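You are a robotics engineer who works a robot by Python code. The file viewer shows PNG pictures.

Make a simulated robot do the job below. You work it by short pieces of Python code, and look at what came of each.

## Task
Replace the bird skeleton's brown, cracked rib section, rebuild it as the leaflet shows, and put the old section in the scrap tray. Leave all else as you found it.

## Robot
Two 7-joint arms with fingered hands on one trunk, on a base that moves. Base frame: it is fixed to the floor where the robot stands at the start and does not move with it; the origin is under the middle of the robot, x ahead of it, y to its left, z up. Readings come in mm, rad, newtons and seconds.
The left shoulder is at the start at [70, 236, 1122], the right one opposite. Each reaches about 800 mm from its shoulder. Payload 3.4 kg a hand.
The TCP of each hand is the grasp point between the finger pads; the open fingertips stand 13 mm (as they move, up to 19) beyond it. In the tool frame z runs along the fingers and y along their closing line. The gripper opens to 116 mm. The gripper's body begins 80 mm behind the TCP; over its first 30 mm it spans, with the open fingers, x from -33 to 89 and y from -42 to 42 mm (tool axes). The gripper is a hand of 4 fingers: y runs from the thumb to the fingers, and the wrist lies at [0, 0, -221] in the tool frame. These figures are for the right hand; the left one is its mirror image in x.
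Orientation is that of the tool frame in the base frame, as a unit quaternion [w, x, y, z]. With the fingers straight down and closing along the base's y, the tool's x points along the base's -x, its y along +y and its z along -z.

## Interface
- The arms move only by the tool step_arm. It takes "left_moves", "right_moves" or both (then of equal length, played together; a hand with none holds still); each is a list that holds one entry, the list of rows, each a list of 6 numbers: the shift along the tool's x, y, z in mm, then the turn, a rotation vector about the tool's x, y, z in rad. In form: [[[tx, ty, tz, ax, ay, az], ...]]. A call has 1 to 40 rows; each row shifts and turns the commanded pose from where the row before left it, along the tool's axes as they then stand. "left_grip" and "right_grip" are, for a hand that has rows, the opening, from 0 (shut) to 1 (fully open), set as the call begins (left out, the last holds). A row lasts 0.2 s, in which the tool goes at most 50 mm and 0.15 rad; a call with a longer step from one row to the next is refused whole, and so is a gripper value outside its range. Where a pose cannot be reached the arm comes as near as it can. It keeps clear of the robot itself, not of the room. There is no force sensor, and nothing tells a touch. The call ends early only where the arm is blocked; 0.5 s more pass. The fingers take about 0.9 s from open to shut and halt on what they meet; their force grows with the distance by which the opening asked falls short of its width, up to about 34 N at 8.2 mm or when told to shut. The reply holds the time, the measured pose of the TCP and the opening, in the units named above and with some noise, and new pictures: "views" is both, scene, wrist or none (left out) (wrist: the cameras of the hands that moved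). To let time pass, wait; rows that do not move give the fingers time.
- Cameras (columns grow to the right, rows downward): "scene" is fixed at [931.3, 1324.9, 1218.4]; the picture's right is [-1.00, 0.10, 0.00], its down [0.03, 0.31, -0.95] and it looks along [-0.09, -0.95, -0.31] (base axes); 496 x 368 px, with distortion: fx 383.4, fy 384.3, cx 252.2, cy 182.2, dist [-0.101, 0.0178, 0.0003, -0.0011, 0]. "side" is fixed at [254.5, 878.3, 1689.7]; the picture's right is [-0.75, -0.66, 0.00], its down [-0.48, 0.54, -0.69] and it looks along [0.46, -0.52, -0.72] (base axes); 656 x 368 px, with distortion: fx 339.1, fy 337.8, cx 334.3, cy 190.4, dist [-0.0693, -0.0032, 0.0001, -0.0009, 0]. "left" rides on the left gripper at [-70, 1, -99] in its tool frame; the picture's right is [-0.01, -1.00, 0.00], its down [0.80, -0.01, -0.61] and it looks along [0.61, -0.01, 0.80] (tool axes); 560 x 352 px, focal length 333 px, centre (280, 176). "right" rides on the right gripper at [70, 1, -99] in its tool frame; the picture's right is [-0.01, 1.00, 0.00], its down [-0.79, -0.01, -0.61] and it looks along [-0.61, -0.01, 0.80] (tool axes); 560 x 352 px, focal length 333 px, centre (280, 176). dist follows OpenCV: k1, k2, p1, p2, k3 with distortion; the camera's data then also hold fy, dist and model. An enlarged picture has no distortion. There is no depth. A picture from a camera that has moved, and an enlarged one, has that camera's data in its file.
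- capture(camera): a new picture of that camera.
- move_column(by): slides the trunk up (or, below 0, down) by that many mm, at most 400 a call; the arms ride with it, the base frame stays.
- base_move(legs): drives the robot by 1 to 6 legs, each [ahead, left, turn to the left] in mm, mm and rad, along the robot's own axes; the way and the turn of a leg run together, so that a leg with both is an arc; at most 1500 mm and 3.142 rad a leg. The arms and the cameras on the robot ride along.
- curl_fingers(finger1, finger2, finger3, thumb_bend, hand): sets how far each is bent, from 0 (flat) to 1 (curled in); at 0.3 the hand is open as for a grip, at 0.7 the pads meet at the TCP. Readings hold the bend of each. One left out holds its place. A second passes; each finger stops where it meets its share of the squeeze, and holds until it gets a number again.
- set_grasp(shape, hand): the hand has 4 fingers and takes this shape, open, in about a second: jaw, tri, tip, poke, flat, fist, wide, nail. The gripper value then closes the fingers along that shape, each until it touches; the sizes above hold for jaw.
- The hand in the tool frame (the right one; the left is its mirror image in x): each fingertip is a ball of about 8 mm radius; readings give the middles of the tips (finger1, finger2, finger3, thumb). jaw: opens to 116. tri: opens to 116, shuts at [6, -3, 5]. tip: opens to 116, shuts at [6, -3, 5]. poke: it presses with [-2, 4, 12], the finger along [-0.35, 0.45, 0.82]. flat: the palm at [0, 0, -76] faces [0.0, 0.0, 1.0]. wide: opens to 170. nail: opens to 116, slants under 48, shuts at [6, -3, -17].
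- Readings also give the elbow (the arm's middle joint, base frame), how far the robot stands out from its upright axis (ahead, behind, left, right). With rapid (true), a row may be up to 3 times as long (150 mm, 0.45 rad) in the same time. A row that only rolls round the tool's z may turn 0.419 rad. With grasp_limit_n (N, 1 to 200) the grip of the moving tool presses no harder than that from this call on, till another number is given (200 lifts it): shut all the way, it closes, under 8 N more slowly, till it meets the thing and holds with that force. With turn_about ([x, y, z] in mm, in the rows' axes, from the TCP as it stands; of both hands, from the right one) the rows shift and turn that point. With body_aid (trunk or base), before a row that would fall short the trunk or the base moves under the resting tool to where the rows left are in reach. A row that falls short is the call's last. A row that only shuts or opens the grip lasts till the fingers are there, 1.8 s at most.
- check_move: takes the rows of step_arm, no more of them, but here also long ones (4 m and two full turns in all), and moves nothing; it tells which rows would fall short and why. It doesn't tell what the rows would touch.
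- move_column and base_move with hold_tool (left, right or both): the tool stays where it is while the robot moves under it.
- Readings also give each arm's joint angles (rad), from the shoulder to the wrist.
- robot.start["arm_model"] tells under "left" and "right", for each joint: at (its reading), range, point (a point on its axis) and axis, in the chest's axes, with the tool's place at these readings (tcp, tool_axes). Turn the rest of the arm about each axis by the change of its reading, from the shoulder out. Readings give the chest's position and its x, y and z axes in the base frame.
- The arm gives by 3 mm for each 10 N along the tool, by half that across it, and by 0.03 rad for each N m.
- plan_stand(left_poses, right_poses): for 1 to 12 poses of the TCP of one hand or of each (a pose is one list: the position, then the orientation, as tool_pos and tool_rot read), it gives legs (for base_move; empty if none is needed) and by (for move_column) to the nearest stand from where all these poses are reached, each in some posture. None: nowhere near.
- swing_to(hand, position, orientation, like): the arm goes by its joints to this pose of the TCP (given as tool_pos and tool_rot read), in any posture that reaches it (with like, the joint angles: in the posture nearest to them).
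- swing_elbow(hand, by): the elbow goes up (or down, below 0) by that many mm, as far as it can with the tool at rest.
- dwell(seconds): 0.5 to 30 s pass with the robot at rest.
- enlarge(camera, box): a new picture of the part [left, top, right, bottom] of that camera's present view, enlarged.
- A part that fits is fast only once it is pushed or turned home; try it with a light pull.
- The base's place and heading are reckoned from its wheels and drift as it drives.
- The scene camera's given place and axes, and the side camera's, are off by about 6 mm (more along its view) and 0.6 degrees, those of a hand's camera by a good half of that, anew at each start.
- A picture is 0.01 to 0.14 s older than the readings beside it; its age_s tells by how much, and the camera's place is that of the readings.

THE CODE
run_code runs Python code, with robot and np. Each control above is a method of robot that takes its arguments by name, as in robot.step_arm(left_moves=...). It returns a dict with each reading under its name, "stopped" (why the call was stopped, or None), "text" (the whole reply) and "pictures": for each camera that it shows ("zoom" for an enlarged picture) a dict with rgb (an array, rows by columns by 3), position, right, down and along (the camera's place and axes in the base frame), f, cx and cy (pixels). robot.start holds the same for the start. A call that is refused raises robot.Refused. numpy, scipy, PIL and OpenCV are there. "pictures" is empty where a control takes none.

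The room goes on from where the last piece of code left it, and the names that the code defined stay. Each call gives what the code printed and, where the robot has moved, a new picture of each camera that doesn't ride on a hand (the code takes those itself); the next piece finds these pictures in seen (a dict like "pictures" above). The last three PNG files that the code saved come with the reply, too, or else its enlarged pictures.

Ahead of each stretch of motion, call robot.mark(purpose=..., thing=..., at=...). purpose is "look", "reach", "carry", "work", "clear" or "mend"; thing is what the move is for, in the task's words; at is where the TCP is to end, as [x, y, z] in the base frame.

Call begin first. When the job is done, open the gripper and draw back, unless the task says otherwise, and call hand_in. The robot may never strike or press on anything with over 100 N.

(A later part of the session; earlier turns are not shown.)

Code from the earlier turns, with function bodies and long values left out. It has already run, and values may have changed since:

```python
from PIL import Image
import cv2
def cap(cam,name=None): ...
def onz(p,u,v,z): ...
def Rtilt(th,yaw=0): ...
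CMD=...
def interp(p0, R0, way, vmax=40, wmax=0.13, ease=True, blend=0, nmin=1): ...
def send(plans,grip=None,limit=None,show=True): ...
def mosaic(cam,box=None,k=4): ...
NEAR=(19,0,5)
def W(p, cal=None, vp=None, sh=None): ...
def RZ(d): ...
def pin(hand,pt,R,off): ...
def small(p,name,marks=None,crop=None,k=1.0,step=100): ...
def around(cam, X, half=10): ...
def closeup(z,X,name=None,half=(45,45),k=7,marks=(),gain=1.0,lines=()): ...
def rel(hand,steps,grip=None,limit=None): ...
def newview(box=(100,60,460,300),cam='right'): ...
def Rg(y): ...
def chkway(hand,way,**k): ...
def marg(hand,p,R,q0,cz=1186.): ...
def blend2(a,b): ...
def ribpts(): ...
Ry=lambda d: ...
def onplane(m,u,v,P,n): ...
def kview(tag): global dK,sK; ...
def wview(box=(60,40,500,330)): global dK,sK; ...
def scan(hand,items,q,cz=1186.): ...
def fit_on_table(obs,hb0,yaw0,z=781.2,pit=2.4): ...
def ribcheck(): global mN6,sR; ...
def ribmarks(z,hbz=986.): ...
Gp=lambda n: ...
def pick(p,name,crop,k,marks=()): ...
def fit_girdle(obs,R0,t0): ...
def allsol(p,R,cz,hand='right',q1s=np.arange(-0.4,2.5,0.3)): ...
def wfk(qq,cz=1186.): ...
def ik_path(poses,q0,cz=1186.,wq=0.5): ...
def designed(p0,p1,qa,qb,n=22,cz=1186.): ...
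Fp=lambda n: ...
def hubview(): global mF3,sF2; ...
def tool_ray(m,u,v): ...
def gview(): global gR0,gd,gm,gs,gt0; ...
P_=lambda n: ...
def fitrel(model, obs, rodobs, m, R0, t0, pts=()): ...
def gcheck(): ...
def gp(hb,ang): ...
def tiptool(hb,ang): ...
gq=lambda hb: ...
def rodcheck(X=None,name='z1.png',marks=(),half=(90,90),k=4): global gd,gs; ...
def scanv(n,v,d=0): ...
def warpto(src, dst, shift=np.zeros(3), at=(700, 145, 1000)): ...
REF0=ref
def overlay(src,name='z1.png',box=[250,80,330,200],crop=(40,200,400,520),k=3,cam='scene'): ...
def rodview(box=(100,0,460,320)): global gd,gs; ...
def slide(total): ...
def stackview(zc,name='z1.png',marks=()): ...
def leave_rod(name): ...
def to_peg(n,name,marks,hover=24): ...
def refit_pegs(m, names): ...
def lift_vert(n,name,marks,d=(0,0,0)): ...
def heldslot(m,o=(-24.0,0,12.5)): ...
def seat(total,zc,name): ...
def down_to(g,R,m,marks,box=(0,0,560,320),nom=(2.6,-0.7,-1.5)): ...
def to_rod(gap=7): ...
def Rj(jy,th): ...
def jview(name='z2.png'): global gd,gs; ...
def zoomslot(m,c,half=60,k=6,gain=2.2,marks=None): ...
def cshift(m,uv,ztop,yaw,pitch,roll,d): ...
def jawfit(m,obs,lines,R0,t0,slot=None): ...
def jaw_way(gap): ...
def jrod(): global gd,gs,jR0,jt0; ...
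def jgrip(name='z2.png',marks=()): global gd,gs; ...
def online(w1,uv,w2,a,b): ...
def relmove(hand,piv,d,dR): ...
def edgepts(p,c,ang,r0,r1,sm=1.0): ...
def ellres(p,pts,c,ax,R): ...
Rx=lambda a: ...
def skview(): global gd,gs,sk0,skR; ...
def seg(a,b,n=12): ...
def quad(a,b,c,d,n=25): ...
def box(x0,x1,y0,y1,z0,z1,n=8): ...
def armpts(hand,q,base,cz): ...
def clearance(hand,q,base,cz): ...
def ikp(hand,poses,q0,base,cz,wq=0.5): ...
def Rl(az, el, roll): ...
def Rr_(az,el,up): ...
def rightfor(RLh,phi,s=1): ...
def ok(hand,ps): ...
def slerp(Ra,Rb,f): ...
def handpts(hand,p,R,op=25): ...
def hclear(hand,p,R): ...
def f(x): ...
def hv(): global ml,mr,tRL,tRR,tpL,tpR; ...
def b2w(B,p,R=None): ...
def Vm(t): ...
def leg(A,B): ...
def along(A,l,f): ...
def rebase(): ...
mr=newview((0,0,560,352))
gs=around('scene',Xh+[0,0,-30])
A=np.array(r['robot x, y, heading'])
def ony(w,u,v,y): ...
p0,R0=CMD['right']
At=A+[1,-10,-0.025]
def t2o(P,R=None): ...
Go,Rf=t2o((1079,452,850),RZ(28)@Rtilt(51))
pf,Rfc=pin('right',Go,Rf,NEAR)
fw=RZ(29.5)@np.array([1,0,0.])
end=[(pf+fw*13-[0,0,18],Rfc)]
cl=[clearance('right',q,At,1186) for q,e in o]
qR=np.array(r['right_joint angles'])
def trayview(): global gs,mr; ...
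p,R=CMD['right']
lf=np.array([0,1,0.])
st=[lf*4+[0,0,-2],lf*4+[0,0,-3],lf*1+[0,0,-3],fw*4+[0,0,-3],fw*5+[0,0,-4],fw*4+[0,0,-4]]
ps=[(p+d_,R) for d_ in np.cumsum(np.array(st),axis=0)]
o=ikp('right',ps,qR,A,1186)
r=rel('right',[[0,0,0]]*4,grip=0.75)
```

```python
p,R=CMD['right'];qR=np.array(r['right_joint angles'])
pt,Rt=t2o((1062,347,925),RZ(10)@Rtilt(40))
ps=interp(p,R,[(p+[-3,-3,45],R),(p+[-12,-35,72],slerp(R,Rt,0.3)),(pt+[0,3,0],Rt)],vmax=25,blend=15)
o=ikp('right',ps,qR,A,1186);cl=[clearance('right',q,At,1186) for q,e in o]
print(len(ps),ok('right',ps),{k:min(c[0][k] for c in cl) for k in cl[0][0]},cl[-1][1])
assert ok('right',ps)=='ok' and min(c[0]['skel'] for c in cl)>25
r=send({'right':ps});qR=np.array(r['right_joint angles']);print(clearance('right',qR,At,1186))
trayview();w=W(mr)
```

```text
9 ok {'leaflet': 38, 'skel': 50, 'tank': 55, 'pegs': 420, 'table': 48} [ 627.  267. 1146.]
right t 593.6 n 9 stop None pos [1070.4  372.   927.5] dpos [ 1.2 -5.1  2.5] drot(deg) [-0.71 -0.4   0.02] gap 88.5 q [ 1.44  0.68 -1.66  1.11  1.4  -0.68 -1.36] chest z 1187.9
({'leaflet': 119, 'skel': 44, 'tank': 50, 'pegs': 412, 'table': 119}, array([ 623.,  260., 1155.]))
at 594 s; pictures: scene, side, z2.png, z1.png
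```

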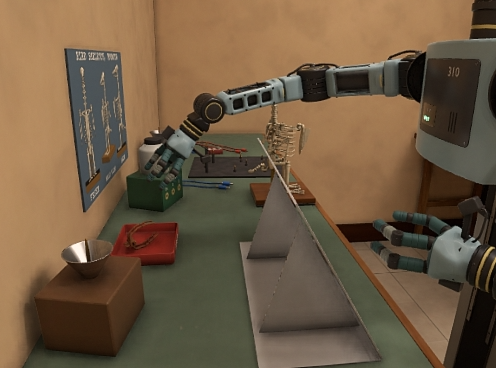

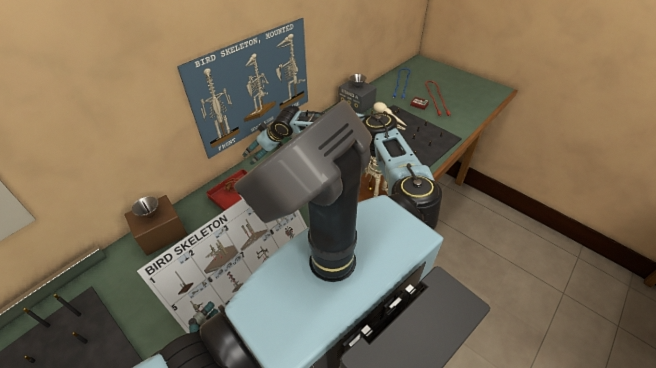

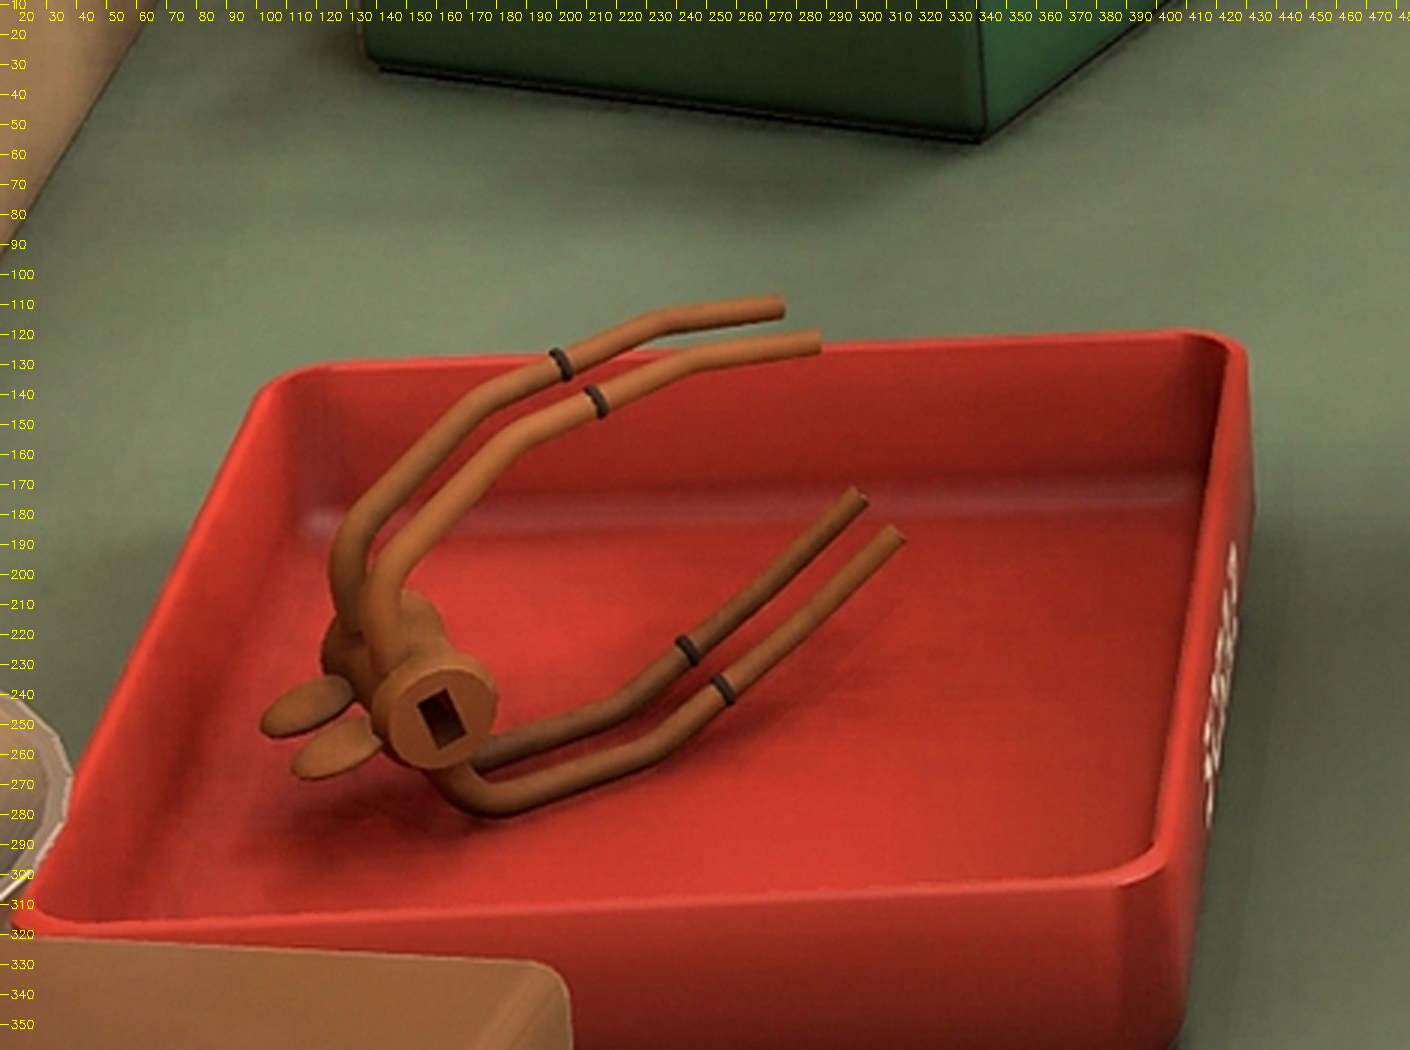

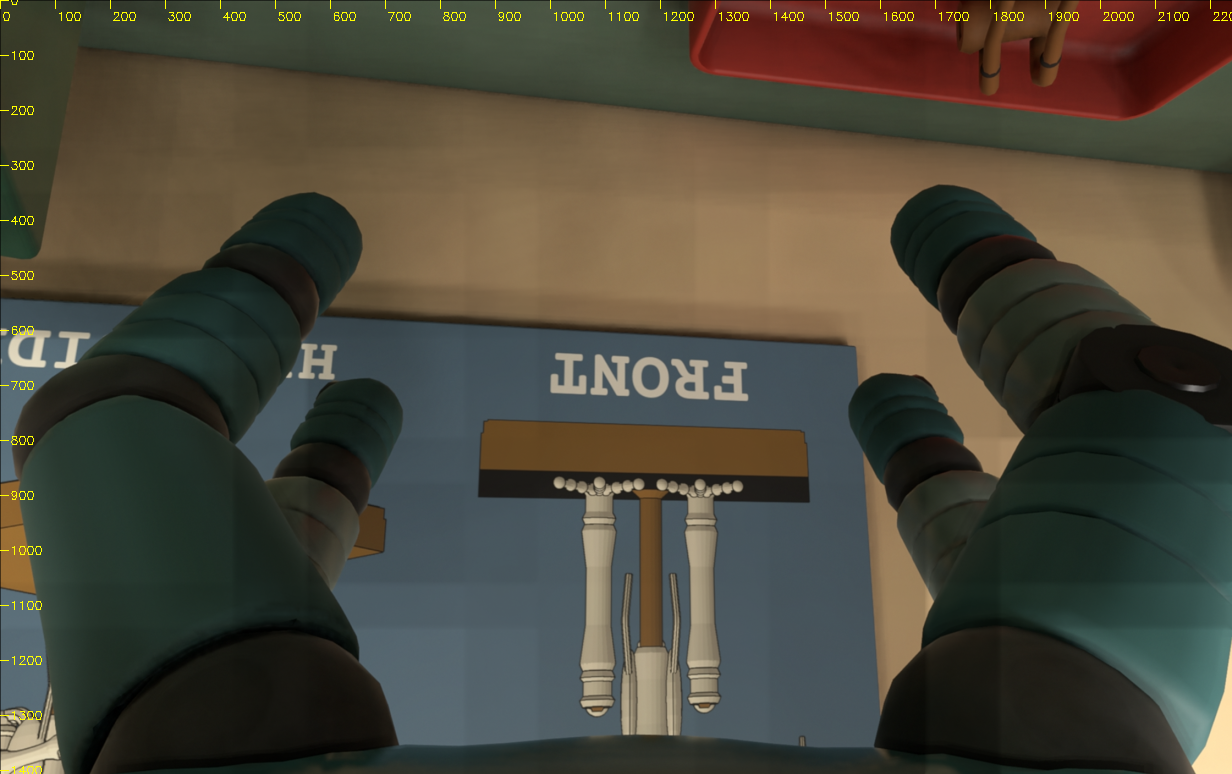

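```python
At2=np.array([At[0],At[1],-0.131]);l4=leg(At2,At2+[-500,4,0]);print(l4)
qL=np.array(r['left_joint angles'])
for h_,q in(('right',qR),('left',qL)):
    cl=[clearance(h_,q,along(At,l4,t_),1187) for t_ in np.linspace(0,1,30)];print(h_,{k:min(c[0][k] for c in cl) for k in cl[0][0]},cl[-1][0])
    assert min(min(c[0].values()) for c in cl)>35
robot.mark(purpose='clear',thing='scrap tray',at=[565,355,925])
r=robot.base_move(legs=[l4]);print(r['stopped'],r['t'],r['robot x, y, heading'],r['right_tool_pos'],r['right_finger_gap'],r['left_finger_gap'])
now=overlay(REF0,'z1.png',box=[240,70,330,215],crop=(90,40,520,860),k=1.7)
sd2=mosaic('side',[120,70,520,368],3);small(sd2,'z2.png',k=1.2,step=100)
a0=robot.start['pictures'];sc_now=cap('scene');sd_now=cap('side')
Image.fromarray(np.vstack([cv2.resize(blend2(a0['scene']['rgb'],sc_now['rgb']),(1312,973)),cv2.resize(blend2(a0['side']['rgb'],sd_now['rgb']),(1312,736))])).save('z3.png')
```

```text
[-496.2383844645586, -61.347092710290234, 0.0]
right {'leaflet': 46, 'skel': 44, 'tank': 51, 'pegs': 403, 'table': 120} {'leaflet': 171, 'skel': 126, 'tank': 435, 'pegs': 457, 'table': 146}
left {'leaflet': 62, 'skel': 543, 'tank': 656, 'pegs': 909, 'table': 125} {'leaflet': 506, 'skel': 725, 'tank': 1006, 'pegs': 1086, 'table': 999}
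None 597.2 [-115.2, 687.2, -0.11] [572.1, 361.9, 927.9] 88.5 37.6
Traceback (most recent call last):
  File "code313", line 11, in <module>
    Image.fromarray(np.vstack([cv2.resize(blend2(a0['scene']['rgb'],sc_now['rgb']),(1312,973)),cv2.resize(blend2(a0['side']['rgb'],sd_now['rgb']),(1312,736))])).save('z3.png')
                                          ~~~~~~^^^^^^^^^^^^^^^^^^^^^^^^^^^^^^^^^^
  File "code107", line 10, in blend2
    return (np.dstack([g(a),g(b),g(b)])*1.5).clip(0,255).astype(np.uint8)
                       ~^^^
  File "code107", line 9, in <lambda>
    g=lambda m:cv2.cvtColor(m['rgb'],cv2.COLOR_RGB2GRAY).astype(np.float32)
                            ~^^^^^^^
IndexError: only integers, slices (`:`), ellipsis (`...`), numpy.newaxis (`None`) and integer or boolean arrays are valid indices
at 597 s; pictures: scene, side, z1.png, z2.png
```

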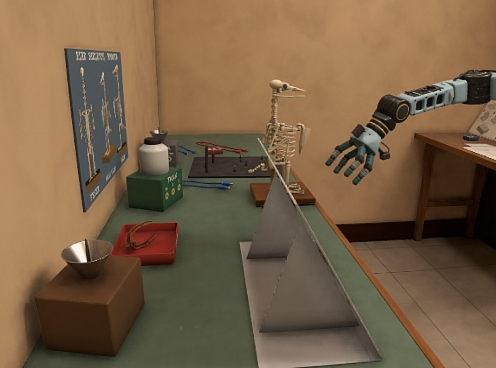

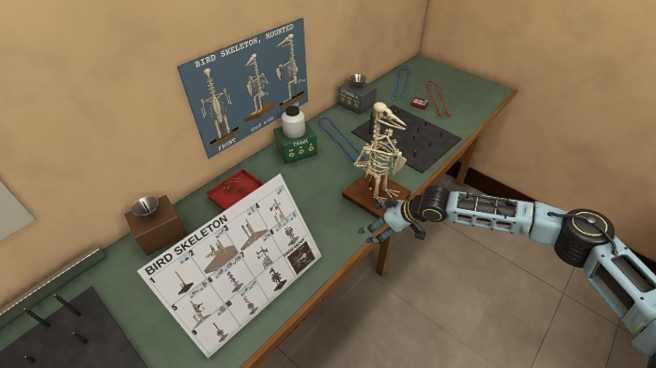

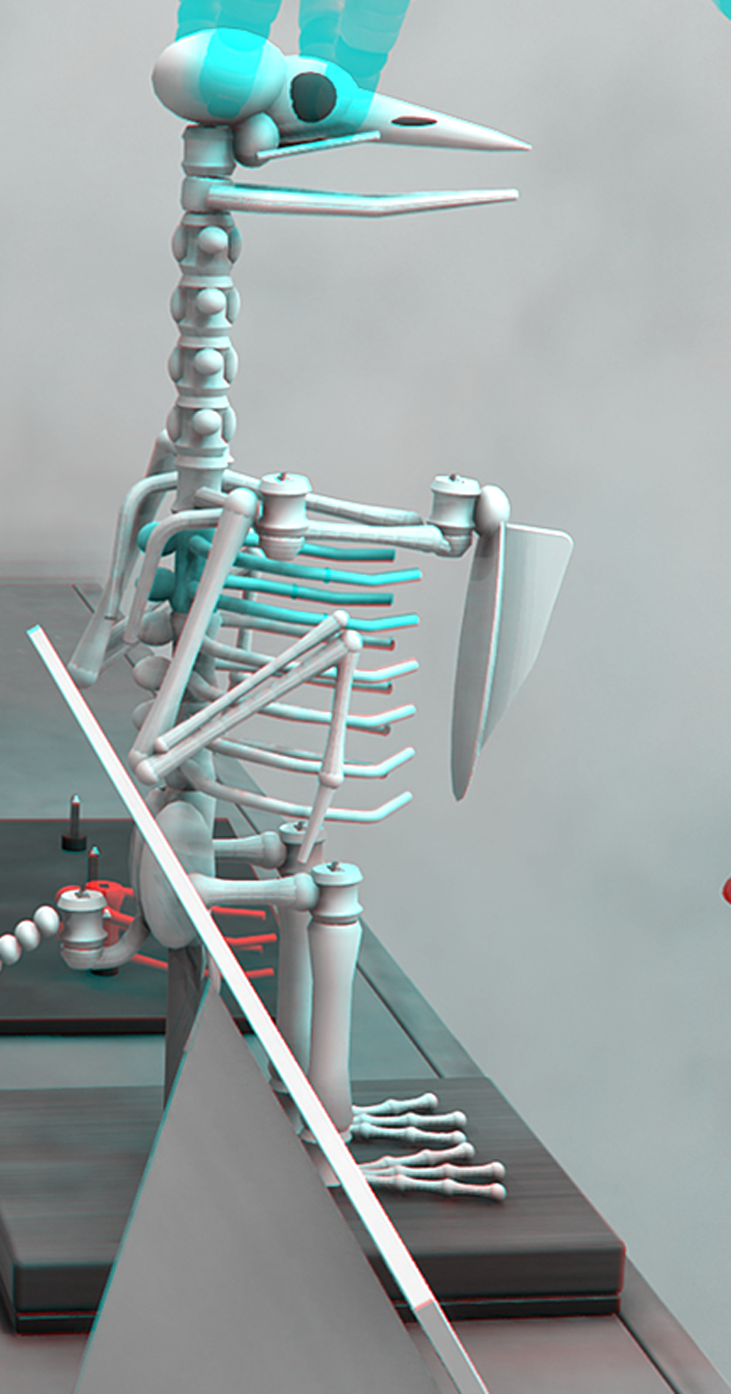

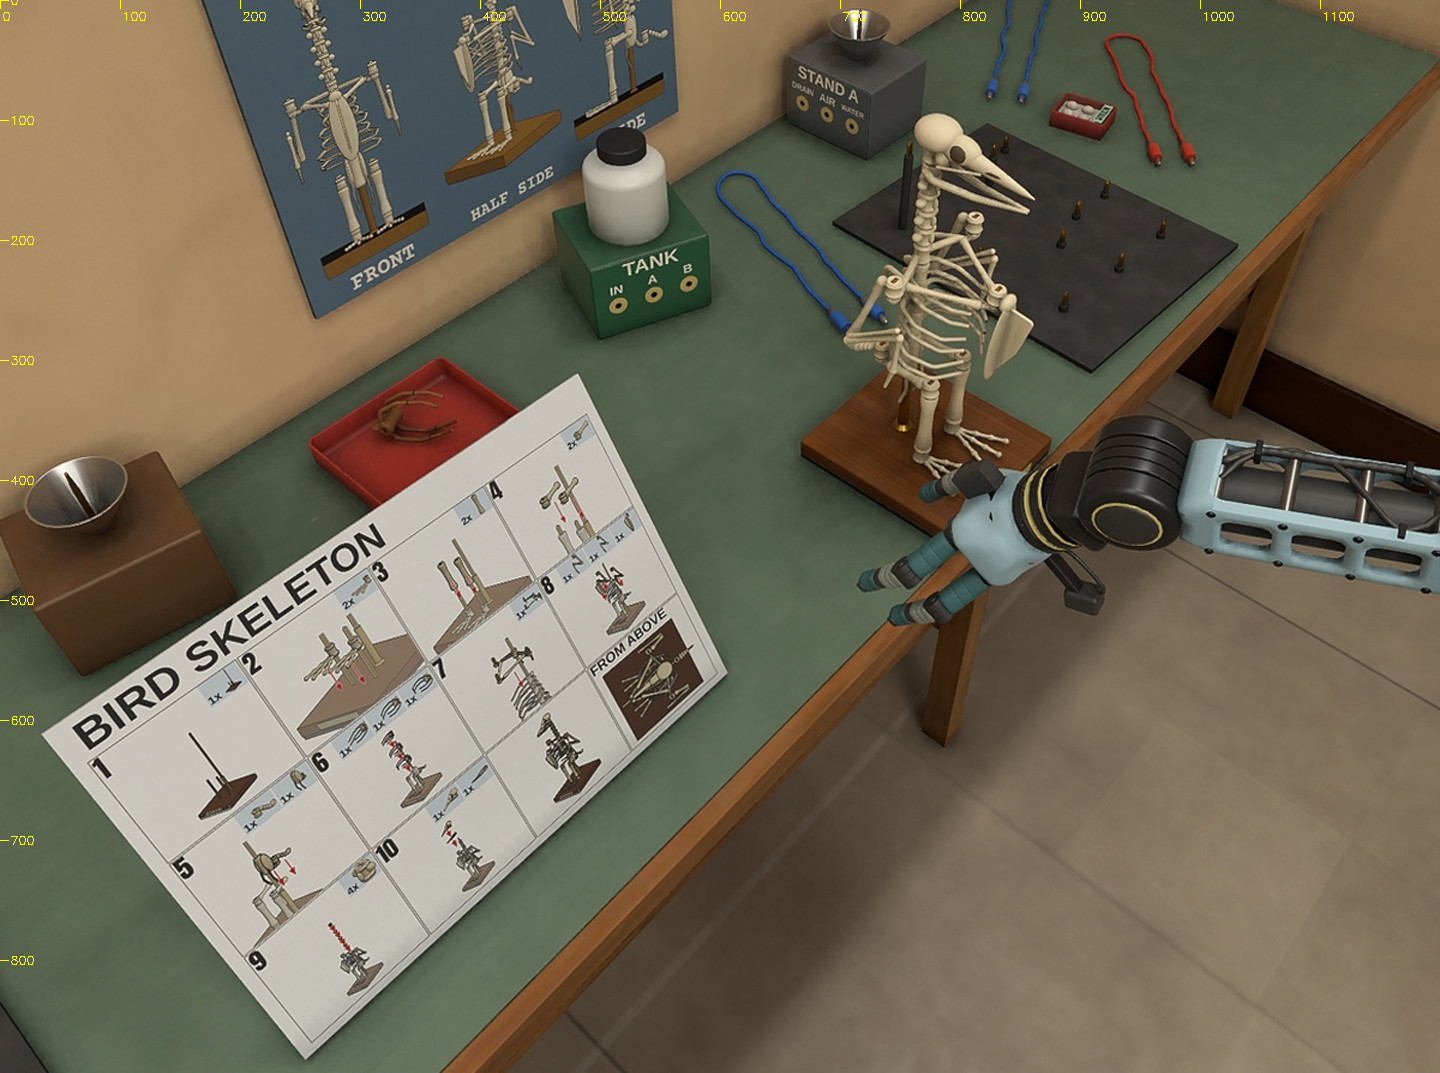

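```python
Image.fromarray(np.vstack([cv2.resize(blend2(a0['scene'],sc_now),(1312,973),interpolation=cv2.INTER_CUBIC),cv2.resize(blend2(a0['side'],sd_now),(1312,736),interpolation=cv2.INTER_CUBIC)])).save('z1.png')
sk=mosaic('side',[345,90,420,215],6);sk2=mosaic('scene',[240,70,320,215],6)
A_=small(sk,None,k=1.75,step=200);B_=small(sk2,None,k=1.5,step=200);h_=min(A_.shape[0],B_.shape[0])
Image.fromarray(np.hstack([A_[:h_],B_[:h_]])).save('z2.png')
```

```text
at 597 s; pictures: z1.png, z2.png
```

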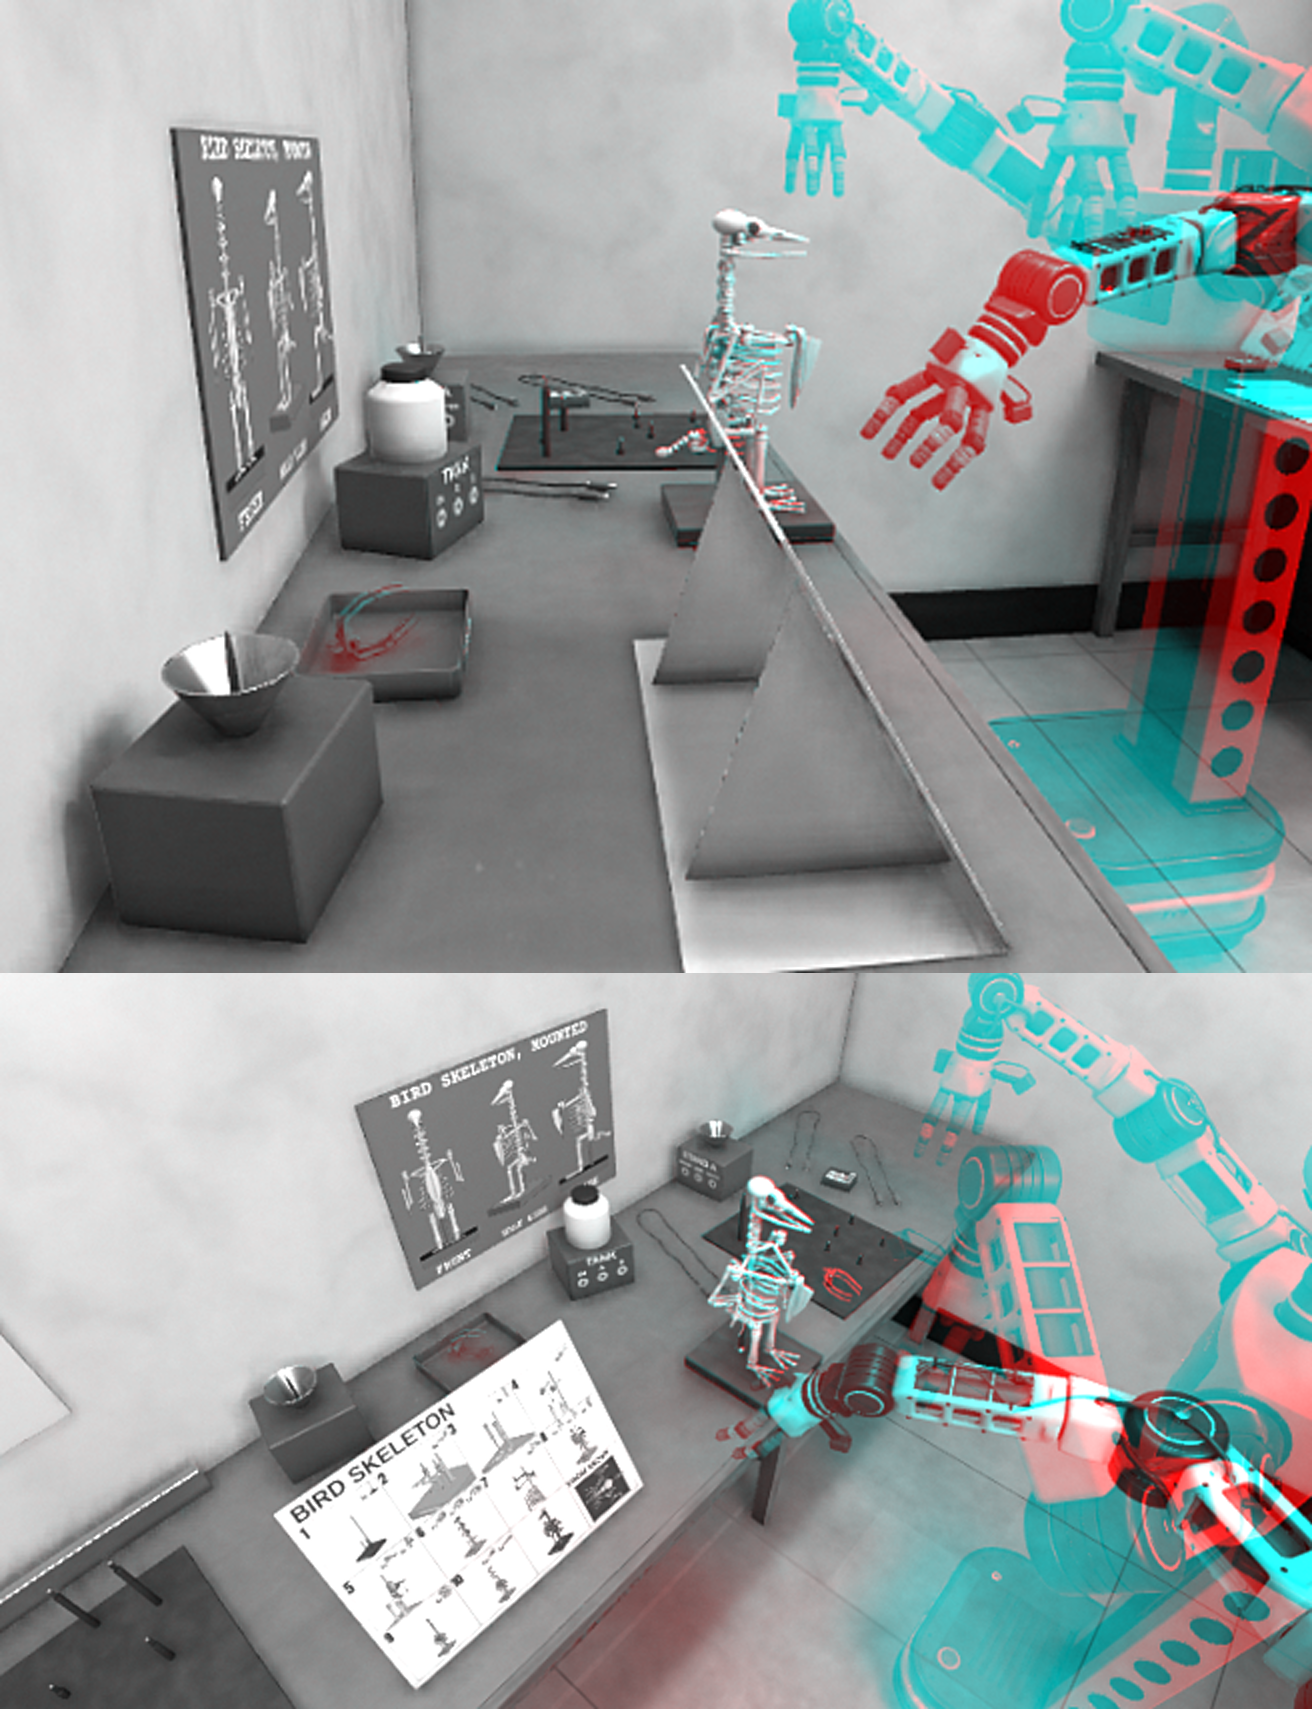

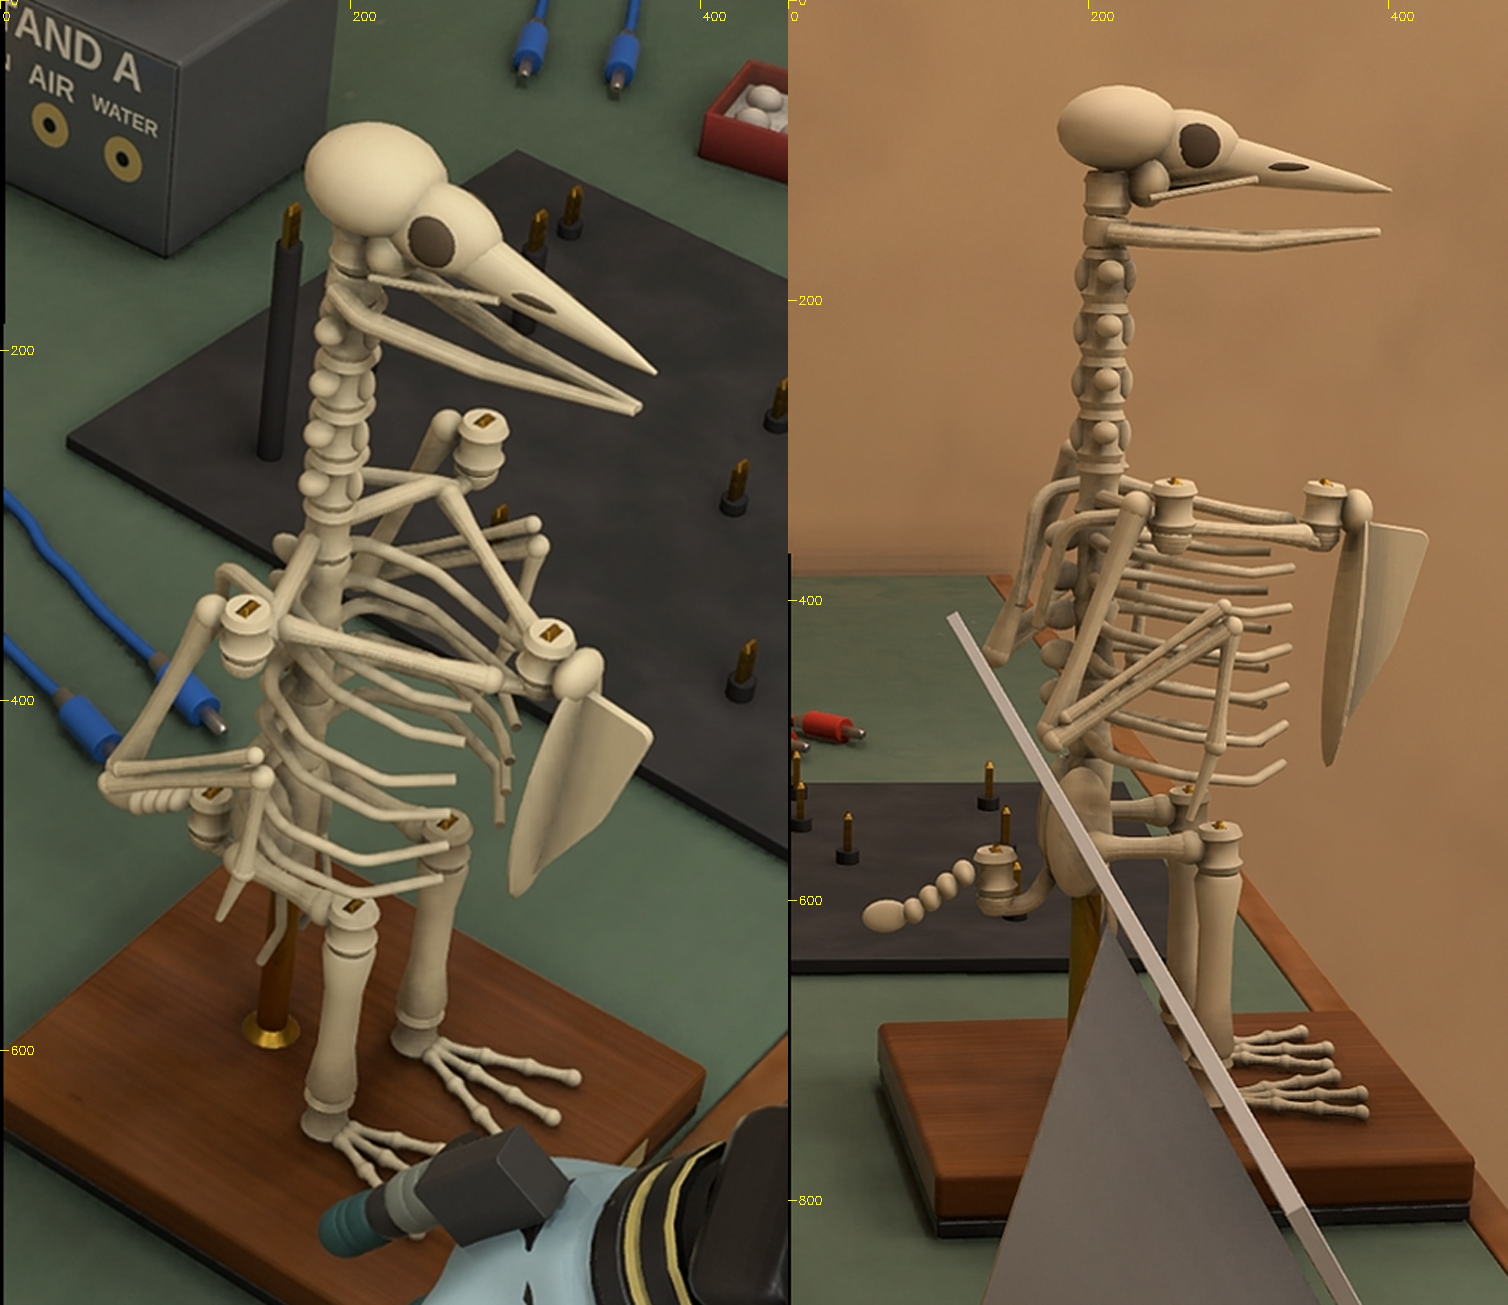

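Request:
hand_in()

```text
Handed in.
```

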